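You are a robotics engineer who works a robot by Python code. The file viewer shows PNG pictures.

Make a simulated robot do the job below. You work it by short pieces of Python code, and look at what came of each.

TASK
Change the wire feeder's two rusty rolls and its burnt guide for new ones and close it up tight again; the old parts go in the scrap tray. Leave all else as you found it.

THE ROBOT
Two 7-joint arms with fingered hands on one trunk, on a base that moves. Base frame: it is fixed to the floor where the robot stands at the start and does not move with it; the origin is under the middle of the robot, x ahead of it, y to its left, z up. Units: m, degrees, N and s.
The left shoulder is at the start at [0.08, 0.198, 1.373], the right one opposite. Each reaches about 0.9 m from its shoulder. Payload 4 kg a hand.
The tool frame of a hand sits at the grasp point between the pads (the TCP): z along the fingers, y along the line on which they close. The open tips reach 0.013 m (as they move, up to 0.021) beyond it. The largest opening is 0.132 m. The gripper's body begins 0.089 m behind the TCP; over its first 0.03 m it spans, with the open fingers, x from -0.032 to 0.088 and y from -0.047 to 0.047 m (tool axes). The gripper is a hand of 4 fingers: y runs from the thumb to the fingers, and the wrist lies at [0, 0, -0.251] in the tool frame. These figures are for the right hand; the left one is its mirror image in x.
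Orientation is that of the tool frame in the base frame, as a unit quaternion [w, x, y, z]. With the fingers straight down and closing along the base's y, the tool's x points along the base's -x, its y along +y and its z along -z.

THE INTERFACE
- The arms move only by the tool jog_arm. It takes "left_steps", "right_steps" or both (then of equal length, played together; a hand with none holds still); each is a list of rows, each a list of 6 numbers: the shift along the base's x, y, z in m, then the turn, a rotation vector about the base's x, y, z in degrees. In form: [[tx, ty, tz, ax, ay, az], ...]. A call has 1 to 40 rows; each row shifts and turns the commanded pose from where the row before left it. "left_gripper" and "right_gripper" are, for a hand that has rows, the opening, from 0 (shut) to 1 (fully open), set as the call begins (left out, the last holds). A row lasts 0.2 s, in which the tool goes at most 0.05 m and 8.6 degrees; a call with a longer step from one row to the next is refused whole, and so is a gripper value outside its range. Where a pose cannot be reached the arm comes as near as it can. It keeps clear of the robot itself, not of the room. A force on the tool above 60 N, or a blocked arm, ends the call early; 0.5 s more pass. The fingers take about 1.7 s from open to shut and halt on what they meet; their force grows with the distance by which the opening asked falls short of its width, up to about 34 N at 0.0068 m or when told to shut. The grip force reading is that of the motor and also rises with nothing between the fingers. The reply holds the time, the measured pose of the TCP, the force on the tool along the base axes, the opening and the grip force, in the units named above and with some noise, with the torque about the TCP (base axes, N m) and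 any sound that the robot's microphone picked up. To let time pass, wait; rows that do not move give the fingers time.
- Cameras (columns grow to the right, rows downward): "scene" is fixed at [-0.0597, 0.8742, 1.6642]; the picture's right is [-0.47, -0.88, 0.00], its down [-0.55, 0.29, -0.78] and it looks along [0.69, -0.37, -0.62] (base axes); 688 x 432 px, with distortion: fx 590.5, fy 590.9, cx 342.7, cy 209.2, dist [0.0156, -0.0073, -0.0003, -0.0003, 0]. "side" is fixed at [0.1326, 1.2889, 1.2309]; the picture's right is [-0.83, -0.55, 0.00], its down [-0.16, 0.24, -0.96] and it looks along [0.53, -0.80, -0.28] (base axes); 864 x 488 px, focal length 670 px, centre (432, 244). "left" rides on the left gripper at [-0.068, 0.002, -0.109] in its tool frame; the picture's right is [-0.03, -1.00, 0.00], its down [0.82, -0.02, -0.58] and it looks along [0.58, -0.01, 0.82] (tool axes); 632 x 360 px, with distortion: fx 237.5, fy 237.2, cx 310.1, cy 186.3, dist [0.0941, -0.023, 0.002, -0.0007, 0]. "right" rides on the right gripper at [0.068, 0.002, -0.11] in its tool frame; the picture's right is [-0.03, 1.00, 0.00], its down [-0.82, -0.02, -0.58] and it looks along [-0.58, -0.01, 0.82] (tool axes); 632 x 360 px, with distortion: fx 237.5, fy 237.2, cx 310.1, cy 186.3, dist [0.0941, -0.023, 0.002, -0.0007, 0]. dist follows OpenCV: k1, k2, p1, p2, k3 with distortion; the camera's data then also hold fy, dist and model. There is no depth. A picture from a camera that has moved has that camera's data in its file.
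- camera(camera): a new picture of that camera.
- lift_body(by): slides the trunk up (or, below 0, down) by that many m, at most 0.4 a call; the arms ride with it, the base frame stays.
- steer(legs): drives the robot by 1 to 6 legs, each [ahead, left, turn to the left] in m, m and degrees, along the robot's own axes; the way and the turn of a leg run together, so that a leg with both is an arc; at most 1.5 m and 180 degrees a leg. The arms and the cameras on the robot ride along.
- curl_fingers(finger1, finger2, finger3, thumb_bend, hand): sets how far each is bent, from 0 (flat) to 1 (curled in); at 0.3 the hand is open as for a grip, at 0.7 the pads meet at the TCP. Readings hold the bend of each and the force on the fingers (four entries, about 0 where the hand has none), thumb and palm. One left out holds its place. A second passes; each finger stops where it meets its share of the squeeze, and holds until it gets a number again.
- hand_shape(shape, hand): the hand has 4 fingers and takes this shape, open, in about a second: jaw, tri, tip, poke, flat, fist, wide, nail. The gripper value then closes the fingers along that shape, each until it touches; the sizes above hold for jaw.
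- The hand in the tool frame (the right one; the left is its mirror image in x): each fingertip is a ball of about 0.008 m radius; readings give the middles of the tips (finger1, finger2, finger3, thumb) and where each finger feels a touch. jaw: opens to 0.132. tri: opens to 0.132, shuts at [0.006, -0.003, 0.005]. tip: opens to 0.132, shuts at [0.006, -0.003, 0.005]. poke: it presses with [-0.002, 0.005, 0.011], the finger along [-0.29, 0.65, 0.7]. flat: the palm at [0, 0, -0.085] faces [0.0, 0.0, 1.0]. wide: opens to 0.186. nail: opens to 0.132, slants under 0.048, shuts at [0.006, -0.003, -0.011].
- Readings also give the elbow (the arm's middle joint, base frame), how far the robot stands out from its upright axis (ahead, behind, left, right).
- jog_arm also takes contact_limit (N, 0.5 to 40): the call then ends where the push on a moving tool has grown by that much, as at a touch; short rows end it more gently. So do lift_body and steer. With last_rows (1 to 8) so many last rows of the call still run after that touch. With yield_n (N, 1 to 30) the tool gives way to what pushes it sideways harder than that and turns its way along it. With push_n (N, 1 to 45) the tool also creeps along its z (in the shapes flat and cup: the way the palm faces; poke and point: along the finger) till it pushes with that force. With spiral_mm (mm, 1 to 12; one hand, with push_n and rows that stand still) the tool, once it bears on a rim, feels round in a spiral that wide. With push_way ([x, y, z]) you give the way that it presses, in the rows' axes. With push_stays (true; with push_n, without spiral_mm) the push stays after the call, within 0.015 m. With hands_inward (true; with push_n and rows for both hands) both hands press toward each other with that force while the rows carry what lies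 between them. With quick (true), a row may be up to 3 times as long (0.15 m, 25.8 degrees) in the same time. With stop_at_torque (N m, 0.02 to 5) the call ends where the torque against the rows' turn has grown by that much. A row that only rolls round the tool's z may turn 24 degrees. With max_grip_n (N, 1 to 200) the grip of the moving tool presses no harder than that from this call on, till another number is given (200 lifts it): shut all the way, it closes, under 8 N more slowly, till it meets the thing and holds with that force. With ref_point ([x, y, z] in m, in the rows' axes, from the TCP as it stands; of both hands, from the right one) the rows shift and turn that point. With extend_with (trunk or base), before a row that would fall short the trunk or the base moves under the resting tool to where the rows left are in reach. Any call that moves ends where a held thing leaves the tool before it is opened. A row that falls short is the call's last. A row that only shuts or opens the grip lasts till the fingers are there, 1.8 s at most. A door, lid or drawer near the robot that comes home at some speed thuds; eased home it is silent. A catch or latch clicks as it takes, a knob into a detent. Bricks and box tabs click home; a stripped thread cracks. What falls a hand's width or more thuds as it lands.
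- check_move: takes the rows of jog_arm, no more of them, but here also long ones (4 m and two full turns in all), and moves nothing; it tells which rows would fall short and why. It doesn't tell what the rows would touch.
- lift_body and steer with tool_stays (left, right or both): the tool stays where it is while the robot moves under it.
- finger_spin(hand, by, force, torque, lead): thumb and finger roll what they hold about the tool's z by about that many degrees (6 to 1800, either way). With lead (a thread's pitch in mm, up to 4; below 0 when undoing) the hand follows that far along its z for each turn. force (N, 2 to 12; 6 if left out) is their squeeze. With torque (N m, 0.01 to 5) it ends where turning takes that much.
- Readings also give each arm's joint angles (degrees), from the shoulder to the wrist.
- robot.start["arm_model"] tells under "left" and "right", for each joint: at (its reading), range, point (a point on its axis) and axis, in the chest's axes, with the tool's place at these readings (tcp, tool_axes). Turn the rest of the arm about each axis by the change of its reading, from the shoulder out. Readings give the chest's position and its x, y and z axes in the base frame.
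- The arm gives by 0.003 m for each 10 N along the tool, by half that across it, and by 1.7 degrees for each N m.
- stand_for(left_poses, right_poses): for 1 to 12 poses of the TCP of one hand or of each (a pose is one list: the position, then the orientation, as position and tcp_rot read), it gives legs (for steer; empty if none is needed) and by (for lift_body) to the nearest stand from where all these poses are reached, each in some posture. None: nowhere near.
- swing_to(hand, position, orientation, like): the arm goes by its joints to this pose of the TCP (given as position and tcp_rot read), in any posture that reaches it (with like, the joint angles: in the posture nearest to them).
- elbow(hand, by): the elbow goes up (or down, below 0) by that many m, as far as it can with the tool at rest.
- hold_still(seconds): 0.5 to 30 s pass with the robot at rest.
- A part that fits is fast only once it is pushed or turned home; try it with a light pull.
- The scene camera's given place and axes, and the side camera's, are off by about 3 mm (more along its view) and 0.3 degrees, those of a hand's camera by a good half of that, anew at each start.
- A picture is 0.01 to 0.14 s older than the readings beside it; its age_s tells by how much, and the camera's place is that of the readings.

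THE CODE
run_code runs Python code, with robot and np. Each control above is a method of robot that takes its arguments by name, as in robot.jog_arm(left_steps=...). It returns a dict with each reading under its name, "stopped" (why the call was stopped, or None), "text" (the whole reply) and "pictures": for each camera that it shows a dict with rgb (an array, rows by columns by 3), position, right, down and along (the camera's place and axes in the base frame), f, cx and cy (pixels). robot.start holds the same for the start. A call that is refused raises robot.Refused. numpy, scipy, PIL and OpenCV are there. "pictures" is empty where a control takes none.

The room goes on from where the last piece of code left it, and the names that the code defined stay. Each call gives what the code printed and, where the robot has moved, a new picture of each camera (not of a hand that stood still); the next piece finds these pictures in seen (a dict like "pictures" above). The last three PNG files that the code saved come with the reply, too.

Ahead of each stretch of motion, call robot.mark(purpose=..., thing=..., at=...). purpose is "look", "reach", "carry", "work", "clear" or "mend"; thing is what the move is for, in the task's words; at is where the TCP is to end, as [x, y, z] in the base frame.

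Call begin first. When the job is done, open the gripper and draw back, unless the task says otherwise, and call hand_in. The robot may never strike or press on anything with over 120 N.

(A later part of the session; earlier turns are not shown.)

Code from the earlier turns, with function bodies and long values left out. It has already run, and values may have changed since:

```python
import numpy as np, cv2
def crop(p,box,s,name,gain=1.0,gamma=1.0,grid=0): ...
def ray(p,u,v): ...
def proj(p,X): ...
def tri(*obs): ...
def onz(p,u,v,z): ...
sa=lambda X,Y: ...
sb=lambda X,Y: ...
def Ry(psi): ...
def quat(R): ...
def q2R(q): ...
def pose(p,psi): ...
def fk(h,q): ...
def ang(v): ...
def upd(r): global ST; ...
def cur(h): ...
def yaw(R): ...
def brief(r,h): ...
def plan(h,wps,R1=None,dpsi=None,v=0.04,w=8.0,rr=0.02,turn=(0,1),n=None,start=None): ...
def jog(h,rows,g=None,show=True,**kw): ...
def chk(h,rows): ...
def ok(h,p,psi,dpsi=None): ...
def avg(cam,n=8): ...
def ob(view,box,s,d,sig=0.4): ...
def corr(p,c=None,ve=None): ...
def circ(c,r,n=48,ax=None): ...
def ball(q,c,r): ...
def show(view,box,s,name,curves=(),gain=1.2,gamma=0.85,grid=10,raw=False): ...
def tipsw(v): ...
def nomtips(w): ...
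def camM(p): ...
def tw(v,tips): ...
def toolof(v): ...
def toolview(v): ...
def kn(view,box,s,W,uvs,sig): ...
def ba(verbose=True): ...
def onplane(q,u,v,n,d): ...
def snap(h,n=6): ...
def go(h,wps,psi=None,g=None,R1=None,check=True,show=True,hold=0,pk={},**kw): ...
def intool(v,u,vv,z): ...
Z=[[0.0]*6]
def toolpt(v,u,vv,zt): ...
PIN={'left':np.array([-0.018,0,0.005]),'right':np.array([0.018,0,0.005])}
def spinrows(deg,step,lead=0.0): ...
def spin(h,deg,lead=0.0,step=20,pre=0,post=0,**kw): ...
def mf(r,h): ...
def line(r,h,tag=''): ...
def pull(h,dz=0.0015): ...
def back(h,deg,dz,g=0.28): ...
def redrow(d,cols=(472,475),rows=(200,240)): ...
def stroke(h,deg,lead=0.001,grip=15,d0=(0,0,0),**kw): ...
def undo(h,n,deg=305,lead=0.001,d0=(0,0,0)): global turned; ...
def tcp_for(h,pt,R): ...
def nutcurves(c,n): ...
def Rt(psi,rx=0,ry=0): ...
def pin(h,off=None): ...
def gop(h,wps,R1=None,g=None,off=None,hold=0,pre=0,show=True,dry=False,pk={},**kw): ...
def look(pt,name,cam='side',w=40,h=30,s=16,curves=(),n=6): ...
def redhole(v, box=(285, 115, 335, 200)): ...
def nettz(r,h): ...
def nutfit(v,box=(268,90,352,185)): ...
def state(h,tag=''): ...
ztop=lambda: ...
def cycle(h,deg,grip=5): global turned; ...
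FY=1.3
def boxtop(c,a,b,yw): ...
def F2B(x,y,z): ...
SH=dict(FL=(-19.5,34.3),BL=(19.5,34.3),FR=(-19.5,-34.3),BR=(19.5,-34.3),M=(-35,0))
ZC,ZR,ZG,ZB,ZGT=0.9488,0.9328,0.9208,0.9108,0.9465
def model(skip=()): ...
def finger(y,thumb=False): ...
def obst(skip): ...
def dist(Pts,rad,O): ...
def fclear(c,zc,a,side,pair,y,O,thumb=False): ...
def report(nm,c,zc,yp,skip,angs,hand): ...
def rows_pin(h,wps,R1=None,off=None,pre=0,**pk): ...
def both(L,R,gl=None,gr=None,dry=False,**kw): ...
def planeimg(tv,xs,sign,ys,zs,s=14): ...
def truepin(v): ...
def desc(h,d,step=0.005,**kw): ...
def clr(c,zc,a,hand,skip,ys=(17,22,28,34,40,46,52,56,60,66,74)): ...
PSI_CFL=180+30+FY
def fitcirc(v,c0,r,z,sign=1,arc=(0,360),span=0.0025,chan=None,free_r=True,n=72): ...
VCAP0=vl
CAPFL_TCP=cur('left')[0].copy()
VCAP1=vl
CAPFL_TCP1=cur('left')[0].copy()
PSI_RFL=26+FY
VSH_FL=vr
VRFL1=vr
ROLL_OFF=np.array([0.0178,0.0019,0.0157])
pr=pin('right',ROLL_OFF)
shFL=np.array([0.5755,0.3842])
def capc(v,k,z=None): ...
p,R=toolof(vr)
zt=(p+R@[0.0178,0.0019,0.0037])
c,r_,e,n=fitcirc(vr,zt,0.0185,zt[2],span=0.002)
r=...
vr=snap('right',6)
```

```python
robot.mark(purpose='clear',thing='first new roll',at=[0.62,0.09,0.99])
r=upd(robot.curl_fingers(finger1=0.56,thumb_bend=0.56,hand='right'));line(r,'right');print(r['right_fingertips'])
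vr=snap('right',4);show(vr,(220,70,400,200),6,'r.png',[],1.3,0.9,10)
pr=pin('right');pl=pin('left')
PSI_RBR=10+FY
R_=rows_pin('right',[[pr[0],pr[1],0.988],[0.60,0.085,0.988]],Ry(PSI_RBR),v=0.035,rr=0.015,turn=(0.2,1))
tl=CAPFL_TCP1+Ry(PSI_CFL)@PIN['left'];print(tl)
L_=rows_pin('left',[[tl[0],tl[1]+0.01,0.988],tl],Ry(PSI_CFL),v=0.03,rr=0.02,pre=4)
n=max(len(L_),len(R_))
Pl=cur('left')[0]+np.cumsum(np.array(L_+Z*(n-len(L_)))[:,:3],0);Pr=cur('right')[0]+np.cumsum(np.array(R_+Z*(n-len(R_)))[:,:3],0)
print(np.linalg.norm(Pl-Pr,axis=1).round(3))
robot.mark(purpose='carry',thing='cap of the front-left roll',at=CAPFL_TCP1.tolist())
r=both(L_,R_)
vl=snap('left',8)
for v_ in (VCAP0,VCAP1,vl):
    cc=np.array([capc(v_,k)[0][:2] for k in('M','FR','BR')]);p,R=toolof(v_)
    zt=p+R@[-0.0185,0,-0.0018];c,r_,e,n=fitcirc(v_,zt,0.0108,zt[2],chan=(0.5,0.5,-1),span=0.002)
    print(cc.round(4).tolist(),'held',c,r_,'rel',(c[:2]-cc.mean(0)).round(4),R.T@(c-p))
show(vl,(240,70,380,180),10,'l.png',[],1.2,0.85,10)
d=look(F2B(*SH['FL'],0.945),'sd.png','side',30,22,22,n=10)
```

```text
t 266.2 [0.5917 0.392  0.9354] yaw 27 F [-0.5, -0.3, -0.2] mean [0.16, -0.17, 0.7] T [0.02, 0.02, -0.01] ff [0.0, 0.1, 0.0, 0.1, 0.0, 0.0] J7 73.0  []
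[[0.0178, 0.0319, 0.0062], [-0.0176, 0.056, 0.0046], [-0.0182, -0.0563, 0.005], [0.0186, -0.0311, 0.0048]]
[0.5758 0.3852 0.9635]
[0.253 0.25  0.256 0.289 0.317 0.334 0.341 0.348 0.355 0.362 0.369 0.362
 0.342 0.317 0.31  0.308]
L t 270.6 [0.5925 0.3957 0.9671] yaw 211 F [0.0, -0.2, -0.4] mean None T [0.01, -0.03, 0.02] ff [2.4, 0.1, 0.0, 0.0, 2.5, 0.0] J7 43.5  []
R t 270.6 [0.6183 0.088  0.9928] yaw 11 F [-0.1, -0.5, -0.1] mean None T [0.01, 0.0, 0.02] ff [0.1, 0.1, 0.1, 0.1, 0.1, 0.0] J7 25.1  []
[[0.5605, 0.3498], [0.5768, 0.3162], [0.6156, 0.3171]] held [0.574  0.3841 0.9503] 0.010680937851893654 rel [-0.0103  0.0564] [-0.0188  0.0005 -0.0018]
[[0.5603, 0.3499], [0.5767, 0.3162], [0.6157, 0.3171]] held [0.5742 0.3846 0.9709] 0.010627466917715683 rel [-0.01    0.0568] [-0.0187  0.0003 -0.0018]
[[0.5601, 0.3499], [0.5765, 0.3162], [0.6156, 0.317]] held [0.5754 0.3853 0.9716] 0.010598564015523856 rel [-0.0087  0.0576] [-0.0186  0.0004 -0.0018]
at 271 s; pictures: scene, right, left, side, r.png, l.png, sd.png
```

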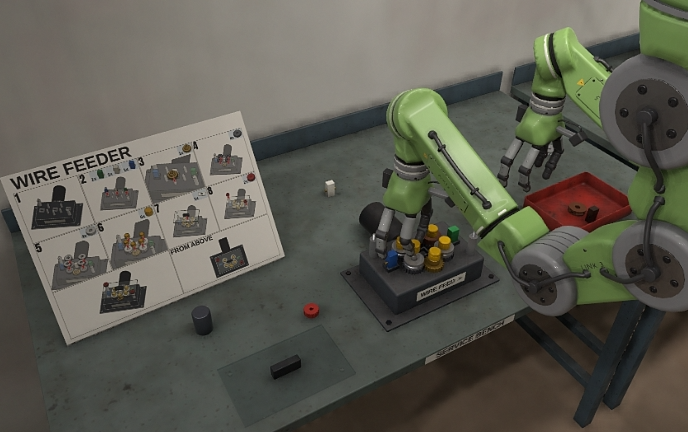

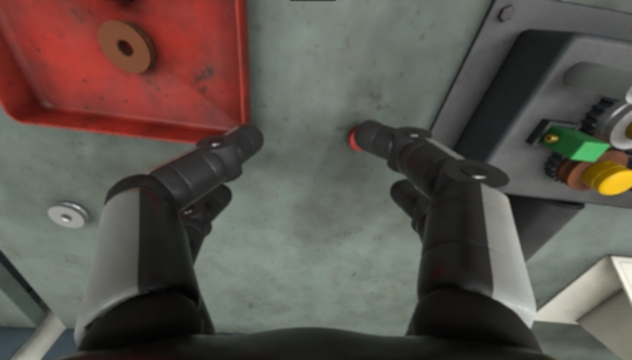

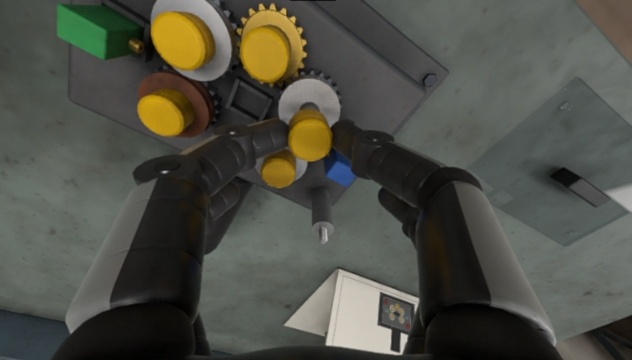

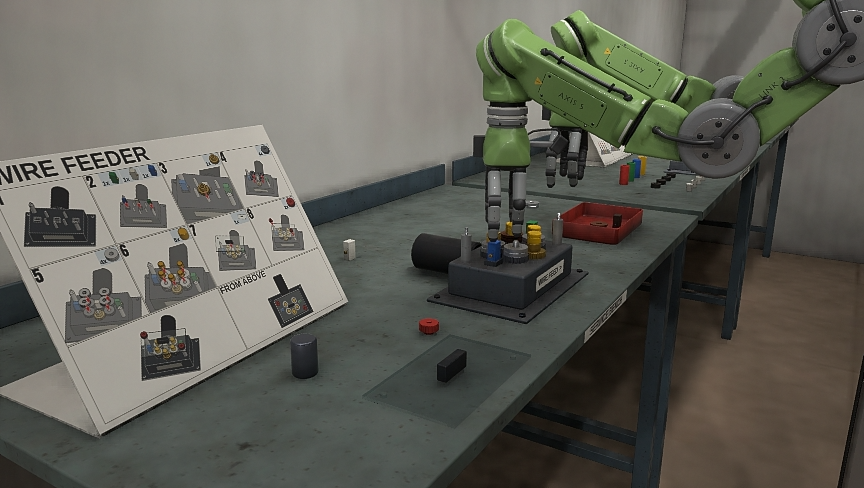

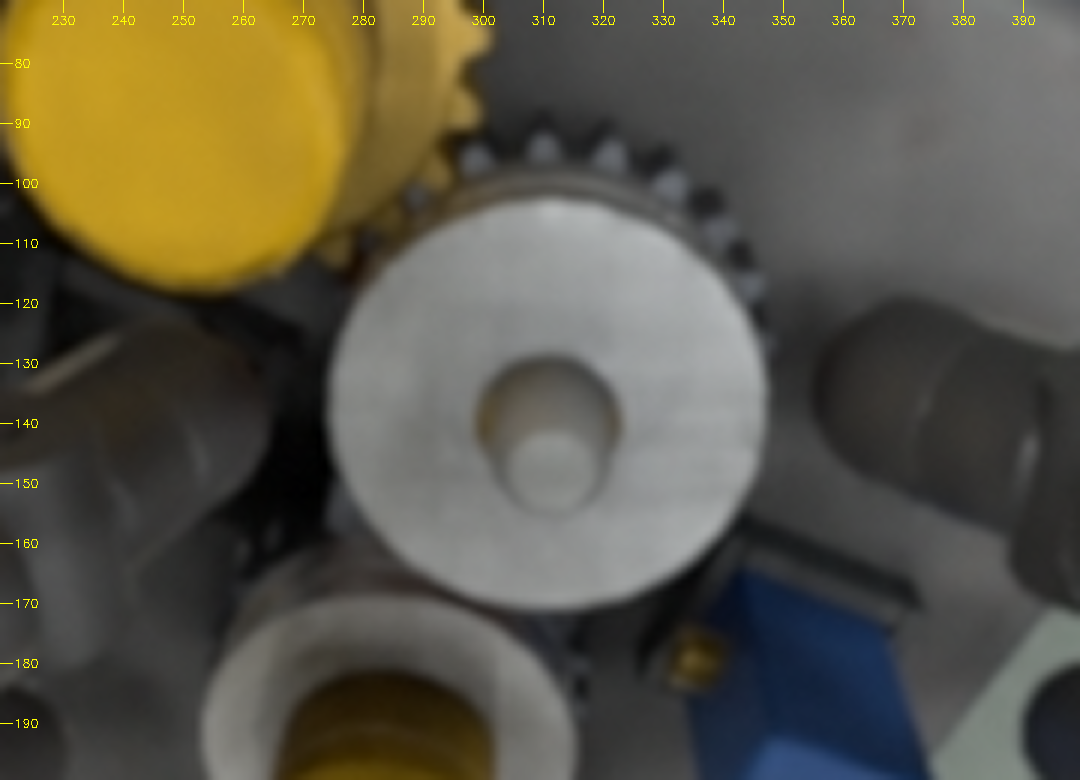

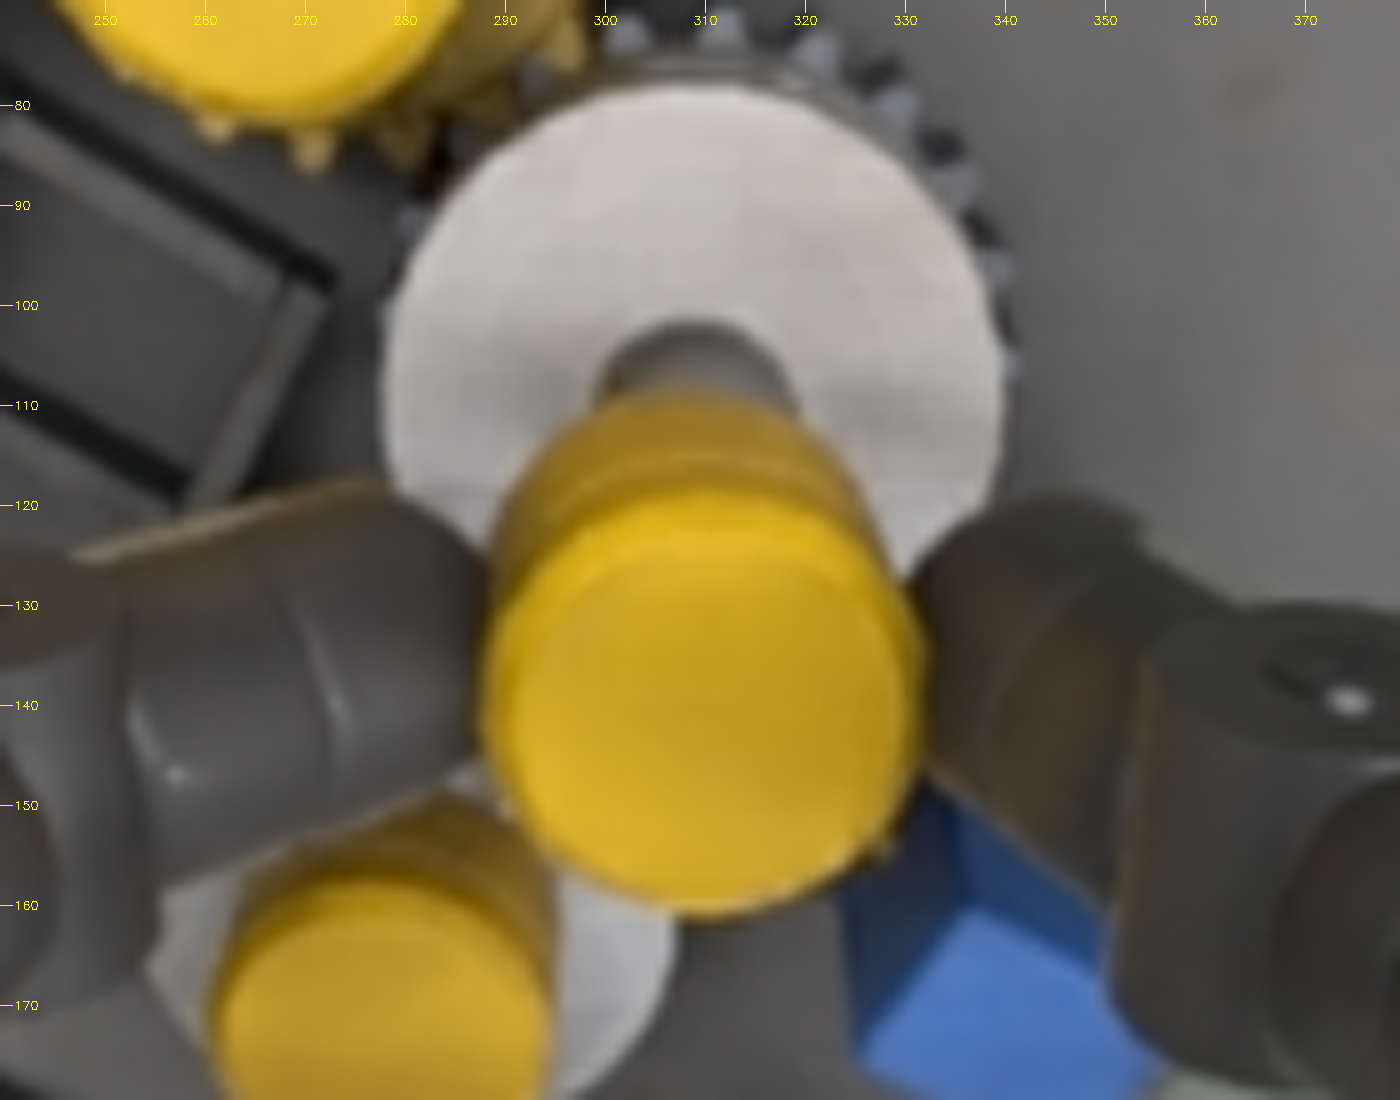

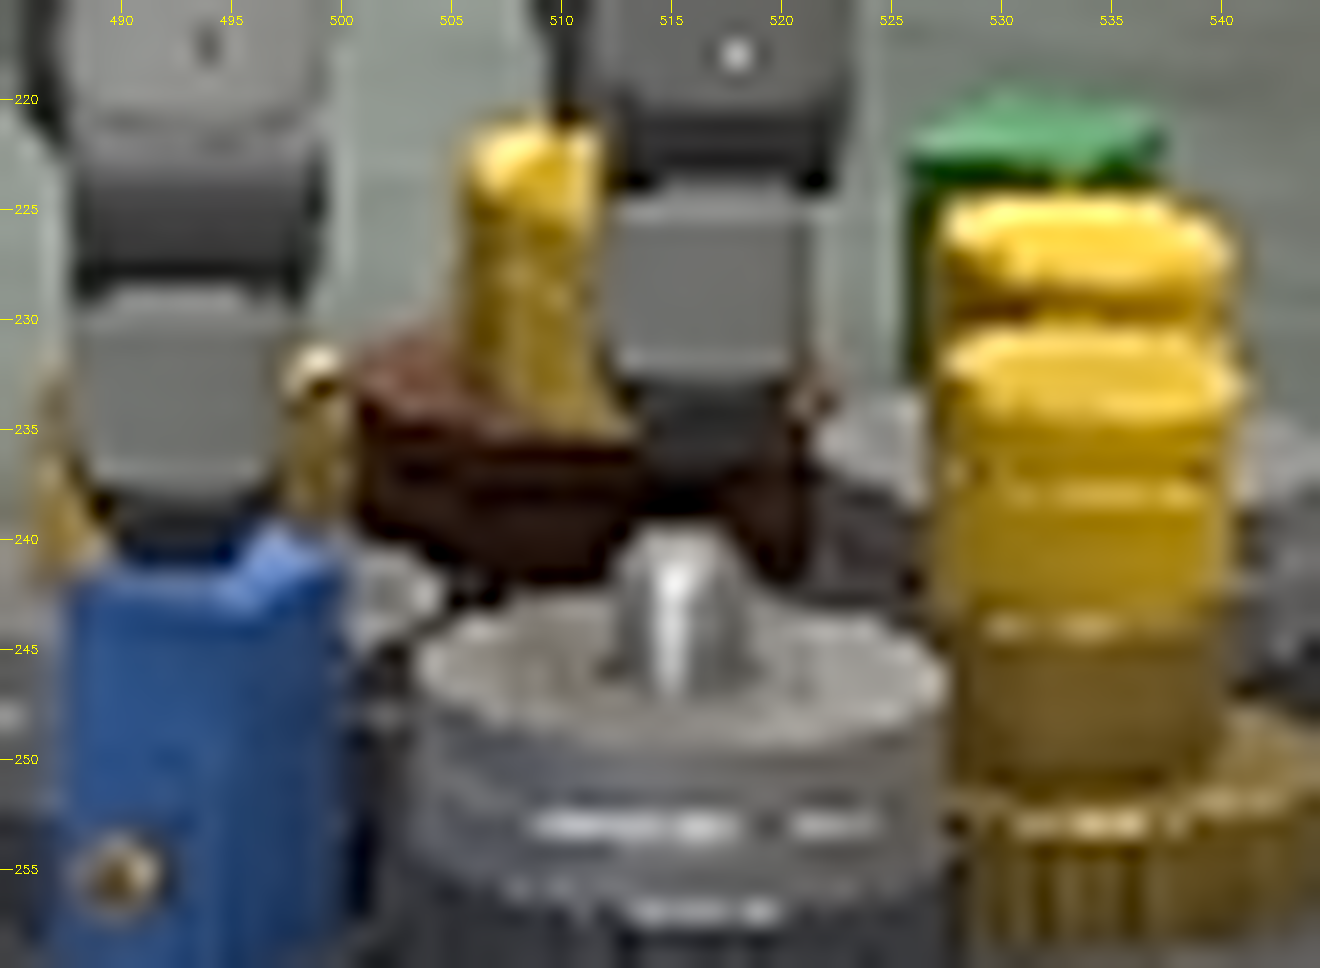

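```python
robot.mark(purpose='carry',thing='cap of the front-left roll',at=CAPFL_TCP.tolist())
r=jog('left',[[-0.0014,-0.0009,-0.003,0,0,0]]+[[0,0,-0.004,0,0,0]]*3+[[0,0,-0.002,0,0,0]]*3+[[0,0,-0.001,0,0,0]]*2,contact_limit=3)
vl=snap('left',6)
show(vl,(240,70,380,180),10,'l.png',[],1.2,0.85,10)
d=look(F2B(*SH['FL'],0.94),'sd.png','side',30,22,22,n=10)
```

```text
left t 273.1 p [0.5917 0.3941 0.9469] yaw 211.3 z [ 0.  0. -1.] F [-0.5, 0.7, 1.0] T [0.0, 0.04, -0.02] w 0.019 gf 2.9 stop stopped in row 9 (left hand): the force on the tool changed by as much as was asked; the commanded pose now lies on the row's line, as far along as the tool got
   ff [2.9, 0.1, 0.0, 0.1, 2.8, 0.0] tips [[-0.019, 0.0163, 0.0066], [0.0185, 0.0484, 0.0047], [0.0179, -0.0492, 0.0047], [-0.0196, -0.017, 0.006]] J [9.0, -17.1, 45.0, 86.9, 115.6, 153.0, 47.9]
   > left_touch: [[-0.0196, 0.0109, 0.005], -, -, [-0.0189, -0.0106, 0.0061]]
   > left joints allow a turn about the tool's z of: [240.0, -130.0]
   > stopped in row 9 (left hand): the force on the tool changed by as much as was asked; the commanded pose now lies on the row's line, as far along as the tool got
at 273 s; pictures: scene, left, side, l.png, sd.png
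```

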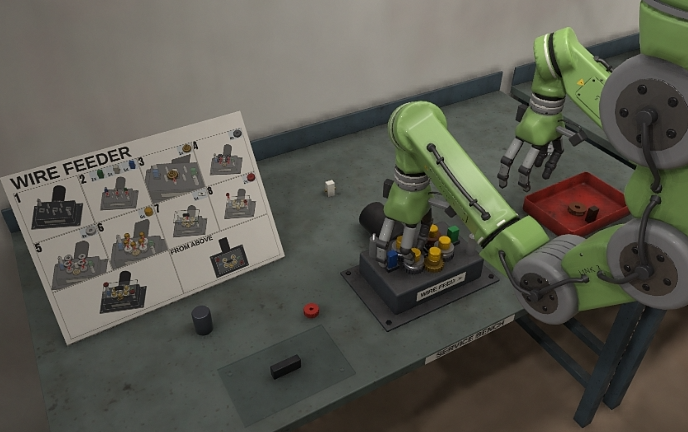

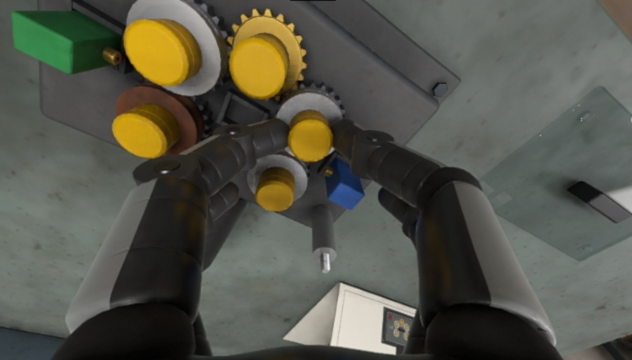

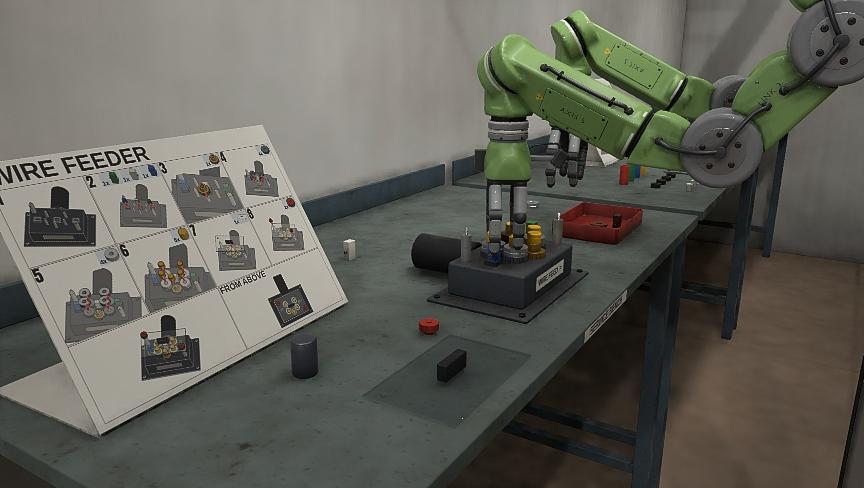

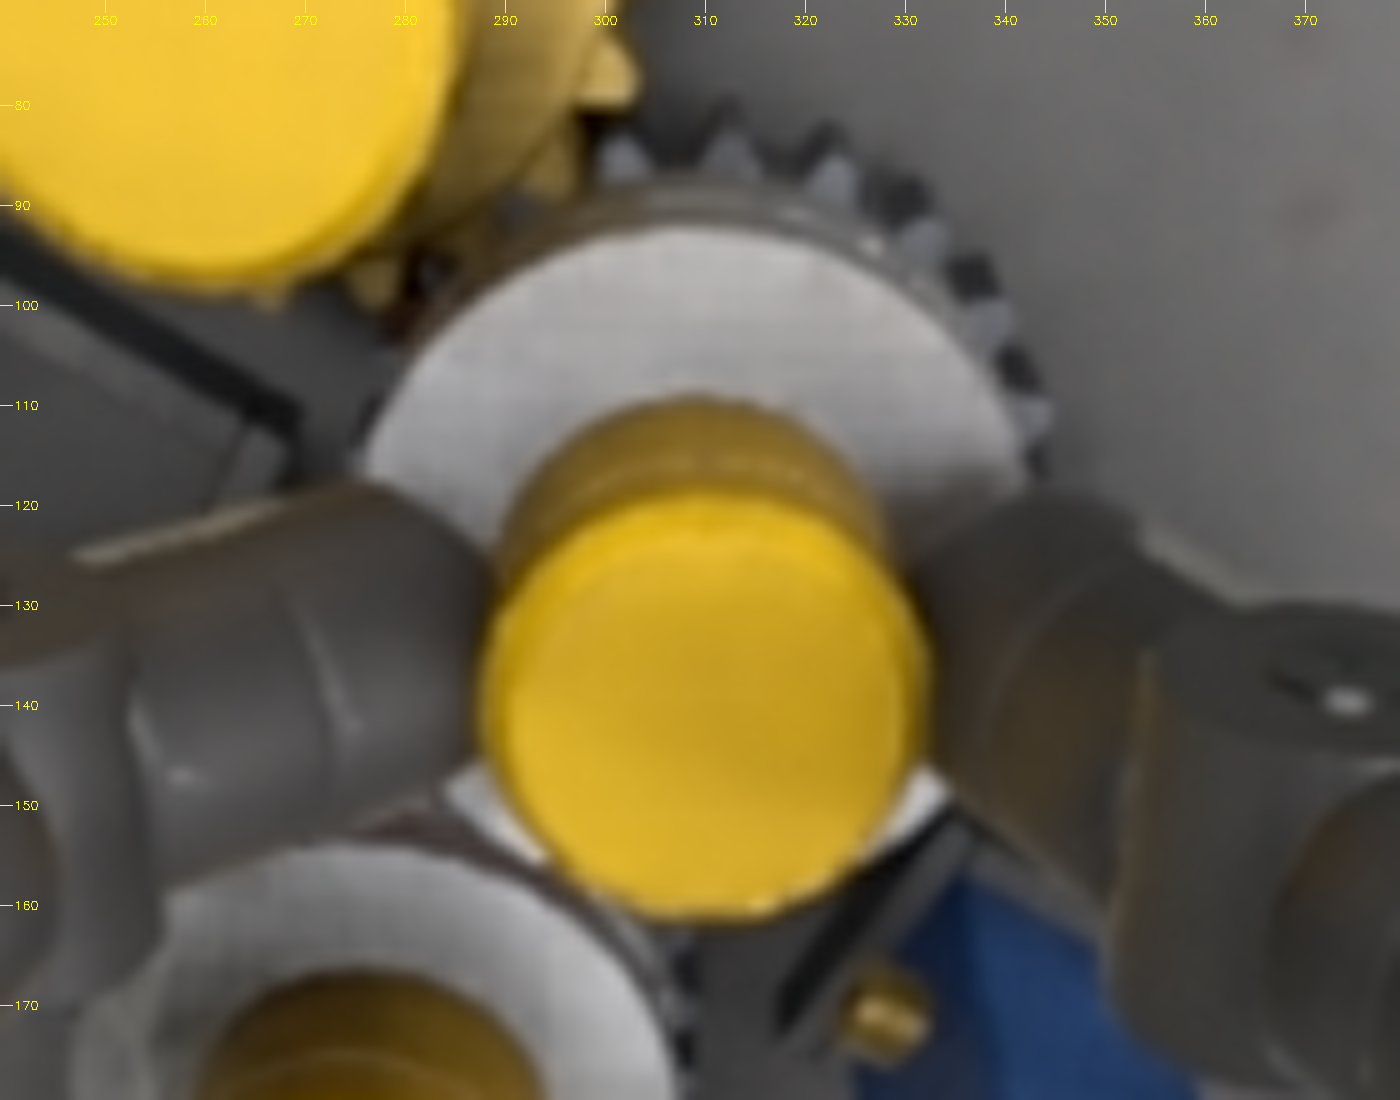

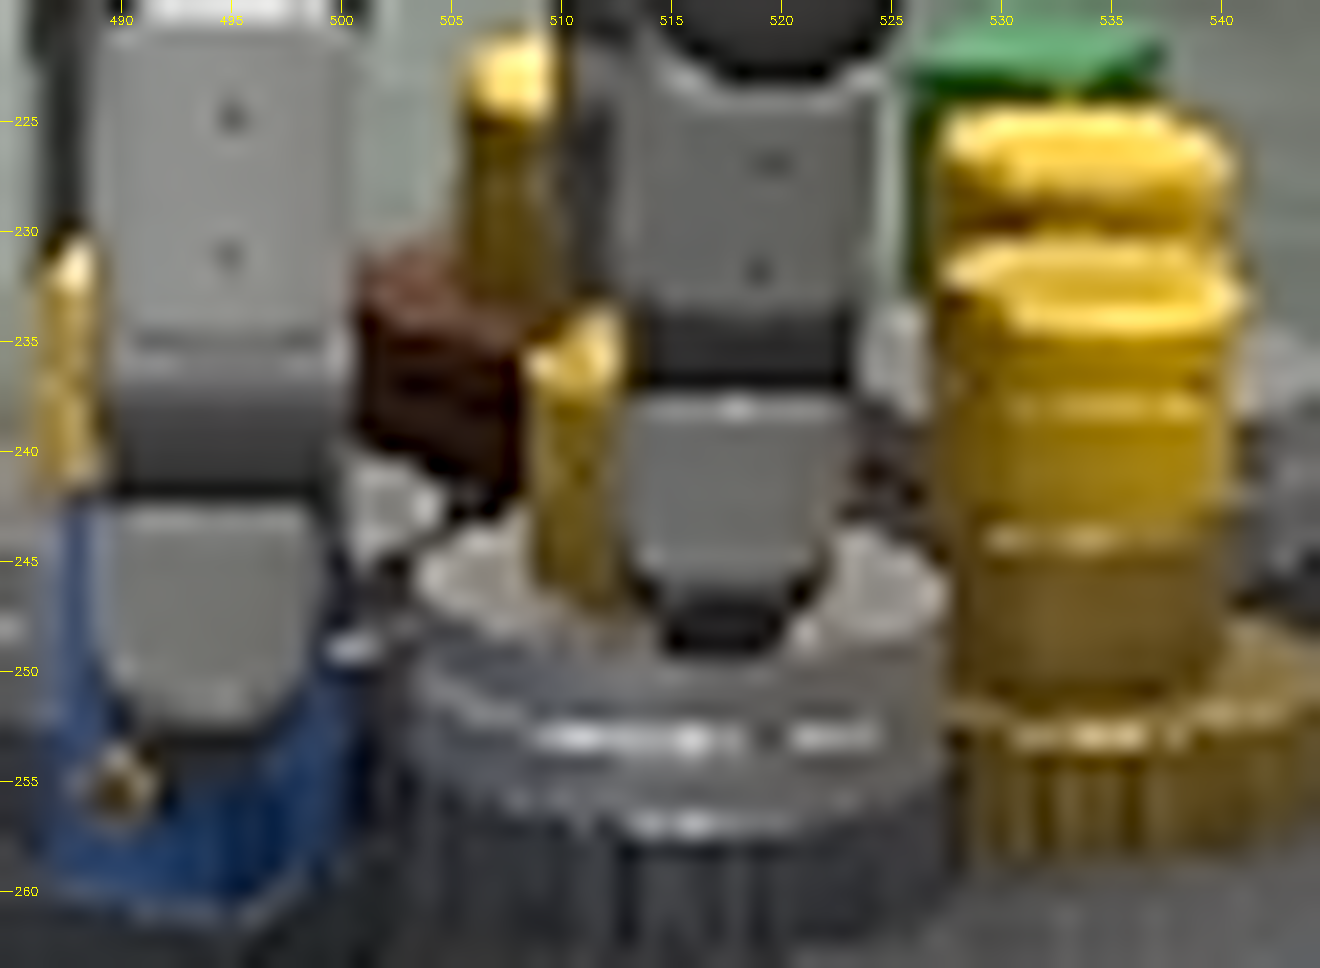

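```python
robot.mark(purpose='work',thing='cap of the front-left roll',at=[0.5913,0.3941,0.962])
r=upd(robot.curl_fingers(finger1=0.615,thumb_bend=0.615,hand='left'));line(r,'left');print(r['left_fingertips'])
r=jog('left',[[-0.0004,0,0.006,0,0,0],[0,0,0.010,0,0,0],[0,0,0.006,0,0,0]],show=False);line(r,'left')
r=upd(robot.curl_fingers(finger1=0.715,thumb_bend=0.70,hand='left'));brief(r,'left')
vl=snap('left',6)
show(vl,(240,70,380,180),10,'l.png',[],1.2,0.85,10)
d=look(F2B(*SH['FL'],0.945),'sd.png','side',30,22,22,n=10);DPRESS0=d
```

```text
t 274.0 [0.5915 0.3941 0.9467] yaw 211 F [-0.1, 0.2, -0.3] mean [-0.22, -0.07, 0.38] T [0.01, -0.02, -0.02] ff [0.0, 0.0, 0.0, 0.1, 0.0, 0.1] J7 48.0  []
[[-0.0181, 0.022, 0.0055], [0.0185, 0.0484, 0.0047], [0.0179, -0.0492, 0.0047], [-0.0177, -0.0239, 0.0044]]
 t 275.1 [0.5902 0.3939 0.969 ] yaw 211 F [-0.1, 0.1, 0.2] mean None T [0.0, -0.01, 0.02] ff [0.1, 0.1, 0.0, 0.0, 0.1, 0.0] J7 43.2  []
left t 276.3 p [0.59   0.3941 0.9689] yaw 211.3 z [ 0.002  0.001 -1.   ] F [-0.4, -0.4, 0.0] T [-0.01, -0.01, 0.0] w 0.0072 gf 0.1 stop None
   ff [0.0, 0.0, 0.1, 0.0, 0.0, 0.0] tips [[-0.0179, 0.0136, 0.0057], [0.0185, 0.0484, 0.0047], [0.0179, -0.0492, 0.0047], [-0.0179, -0.0082, 0.0044]] J [9.1, -19.8, 52.3, 84.3, 110.9, 158.3, 43.2]
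   > left_mean force: [-0.12, 0.04, -0.12]
   > right_mean force: [0.21, -0.02, 0.01]
at 276 s; pictures: scene, left, side, l.png, sd.png
```

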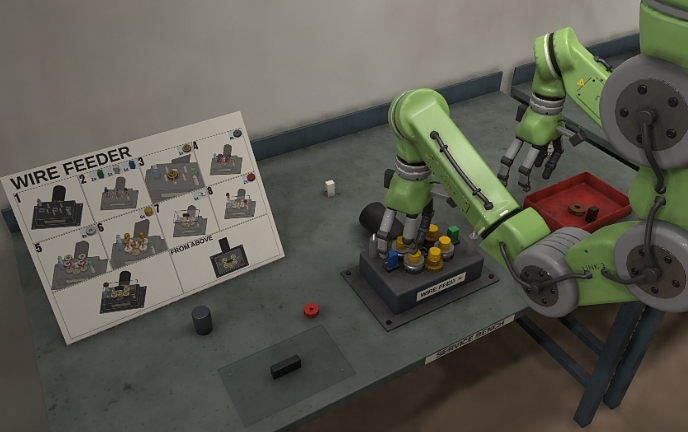

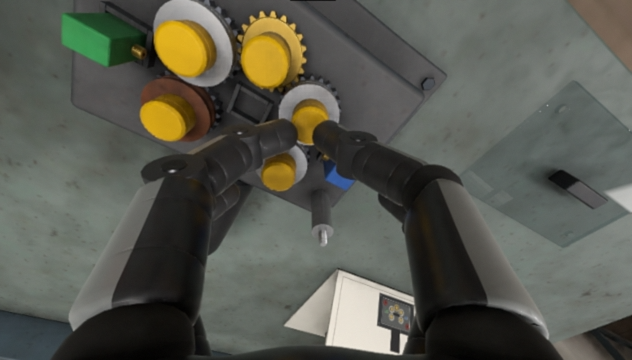

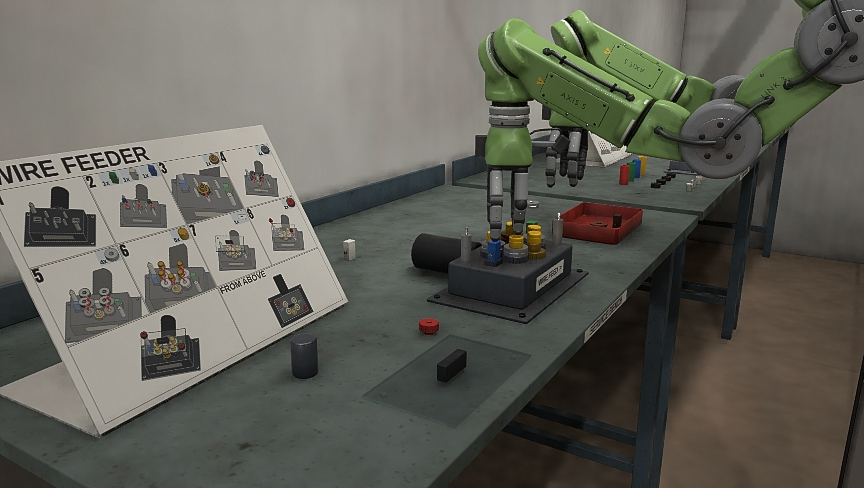

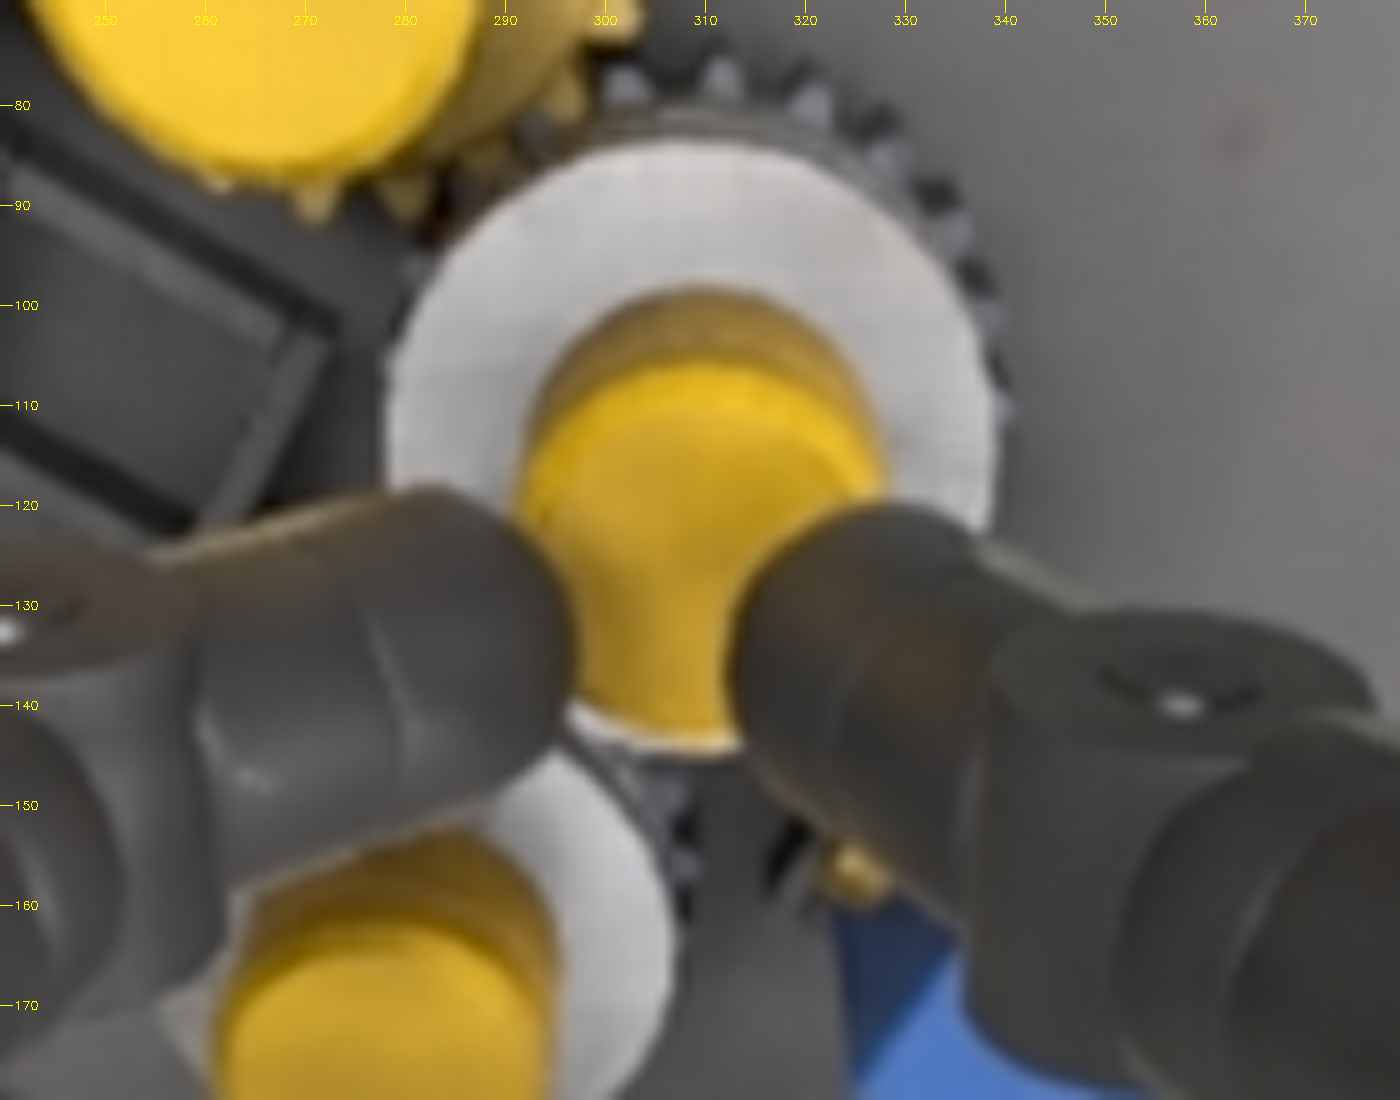

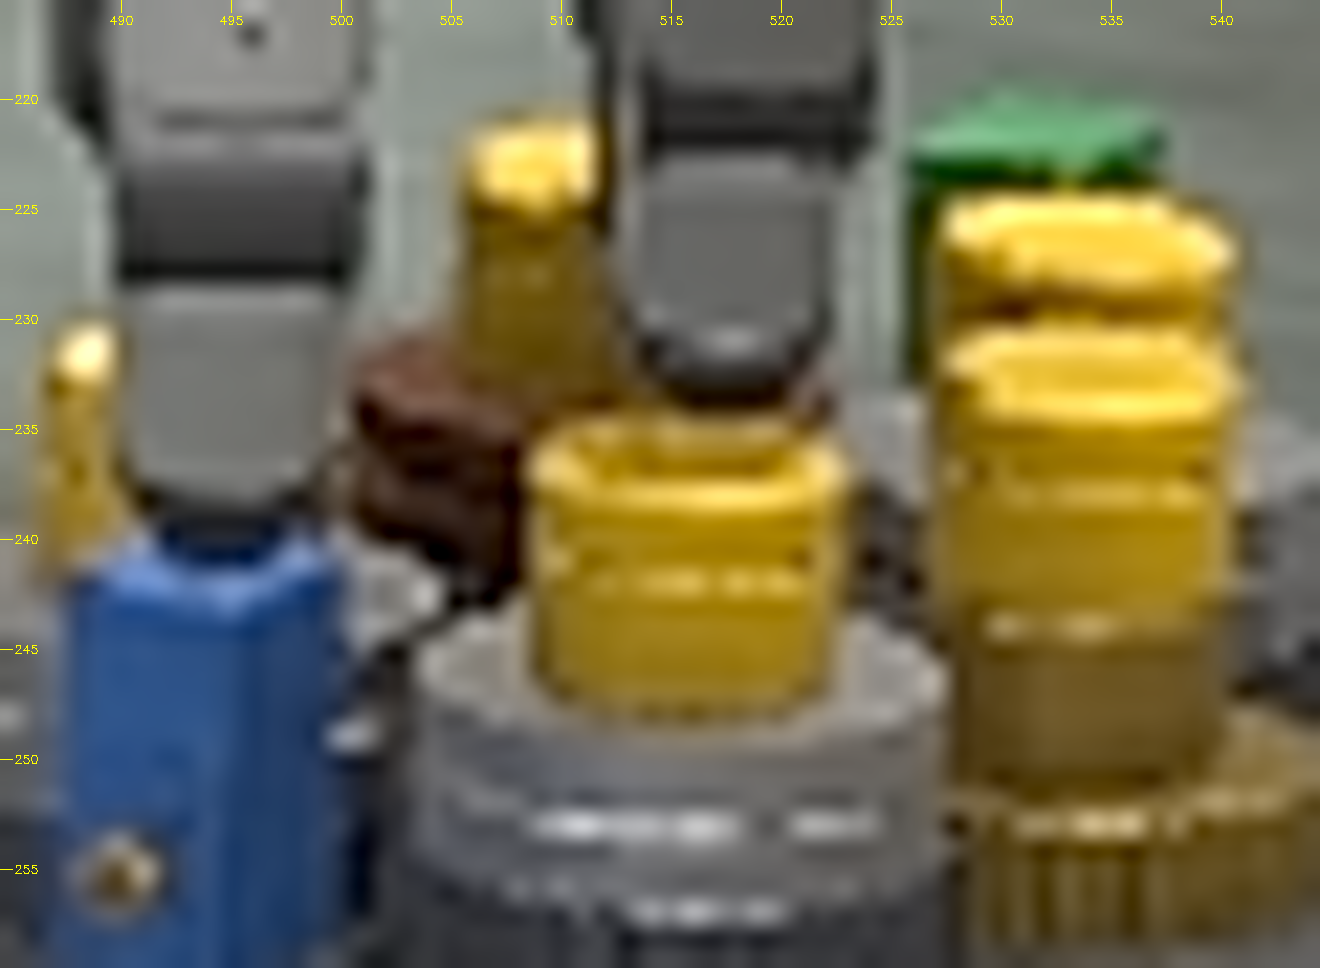

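```python
r=jog('left',[[0.001,0.0005,-0.002,0,0,0]]+[[0,0,-0.002,0,0,0]]*2+[[0,0,-0.0015,0,0,0]]*6,contact_limit=14)
vl=snap('left',6)
show(vl,(240,70,380,180),10,'l.png',[],1.2,0.85,10)
d=look(F2B(*SH['FL'],0.945),'sd.png','side',30,22,22,n=10)
```

```text
left t 278.6 p [0.5914 0.3944 0.9624] yaw 211.3 z [-0.002 -0.001 -1.   ] F [-1.6, -0.6, 1.3] T [0.01, 0.08, -0.05] w 0.0 gf 1.1 stop stopped in row 9 (left hand): the force on the tool changed by as much as was asked; the commanded pose now lies on the row's line, as far along as the tool got
   ff [0.1, 0.0, 0.0, 0.1, 3.1, 0.1] tips [[-0.0184, 0.0055, 0.0045], [0.0185, 0.0484, 0.0047], [0.0179, -0.0492, 0.0047], [-0.0199, -0.0094, 0.0065]] J [9.1, -18.3, 49.8, 84.6, 112.0, 157.0, 44.3]
   > left_touch: [-, -, -, [-0.0167, -0.0093, 0.013]]
   > left joints allow a turn about the tool's z of: [230.0, -130.0]
   > heard: snap
   > stopped in row 9 (left hand): the force on the tool changed by as much as was asked; the commanded pose now lies on the row's line, as far along as the tool got
at 279 s; pictures: scene, left, side, l.png, sd.png
```

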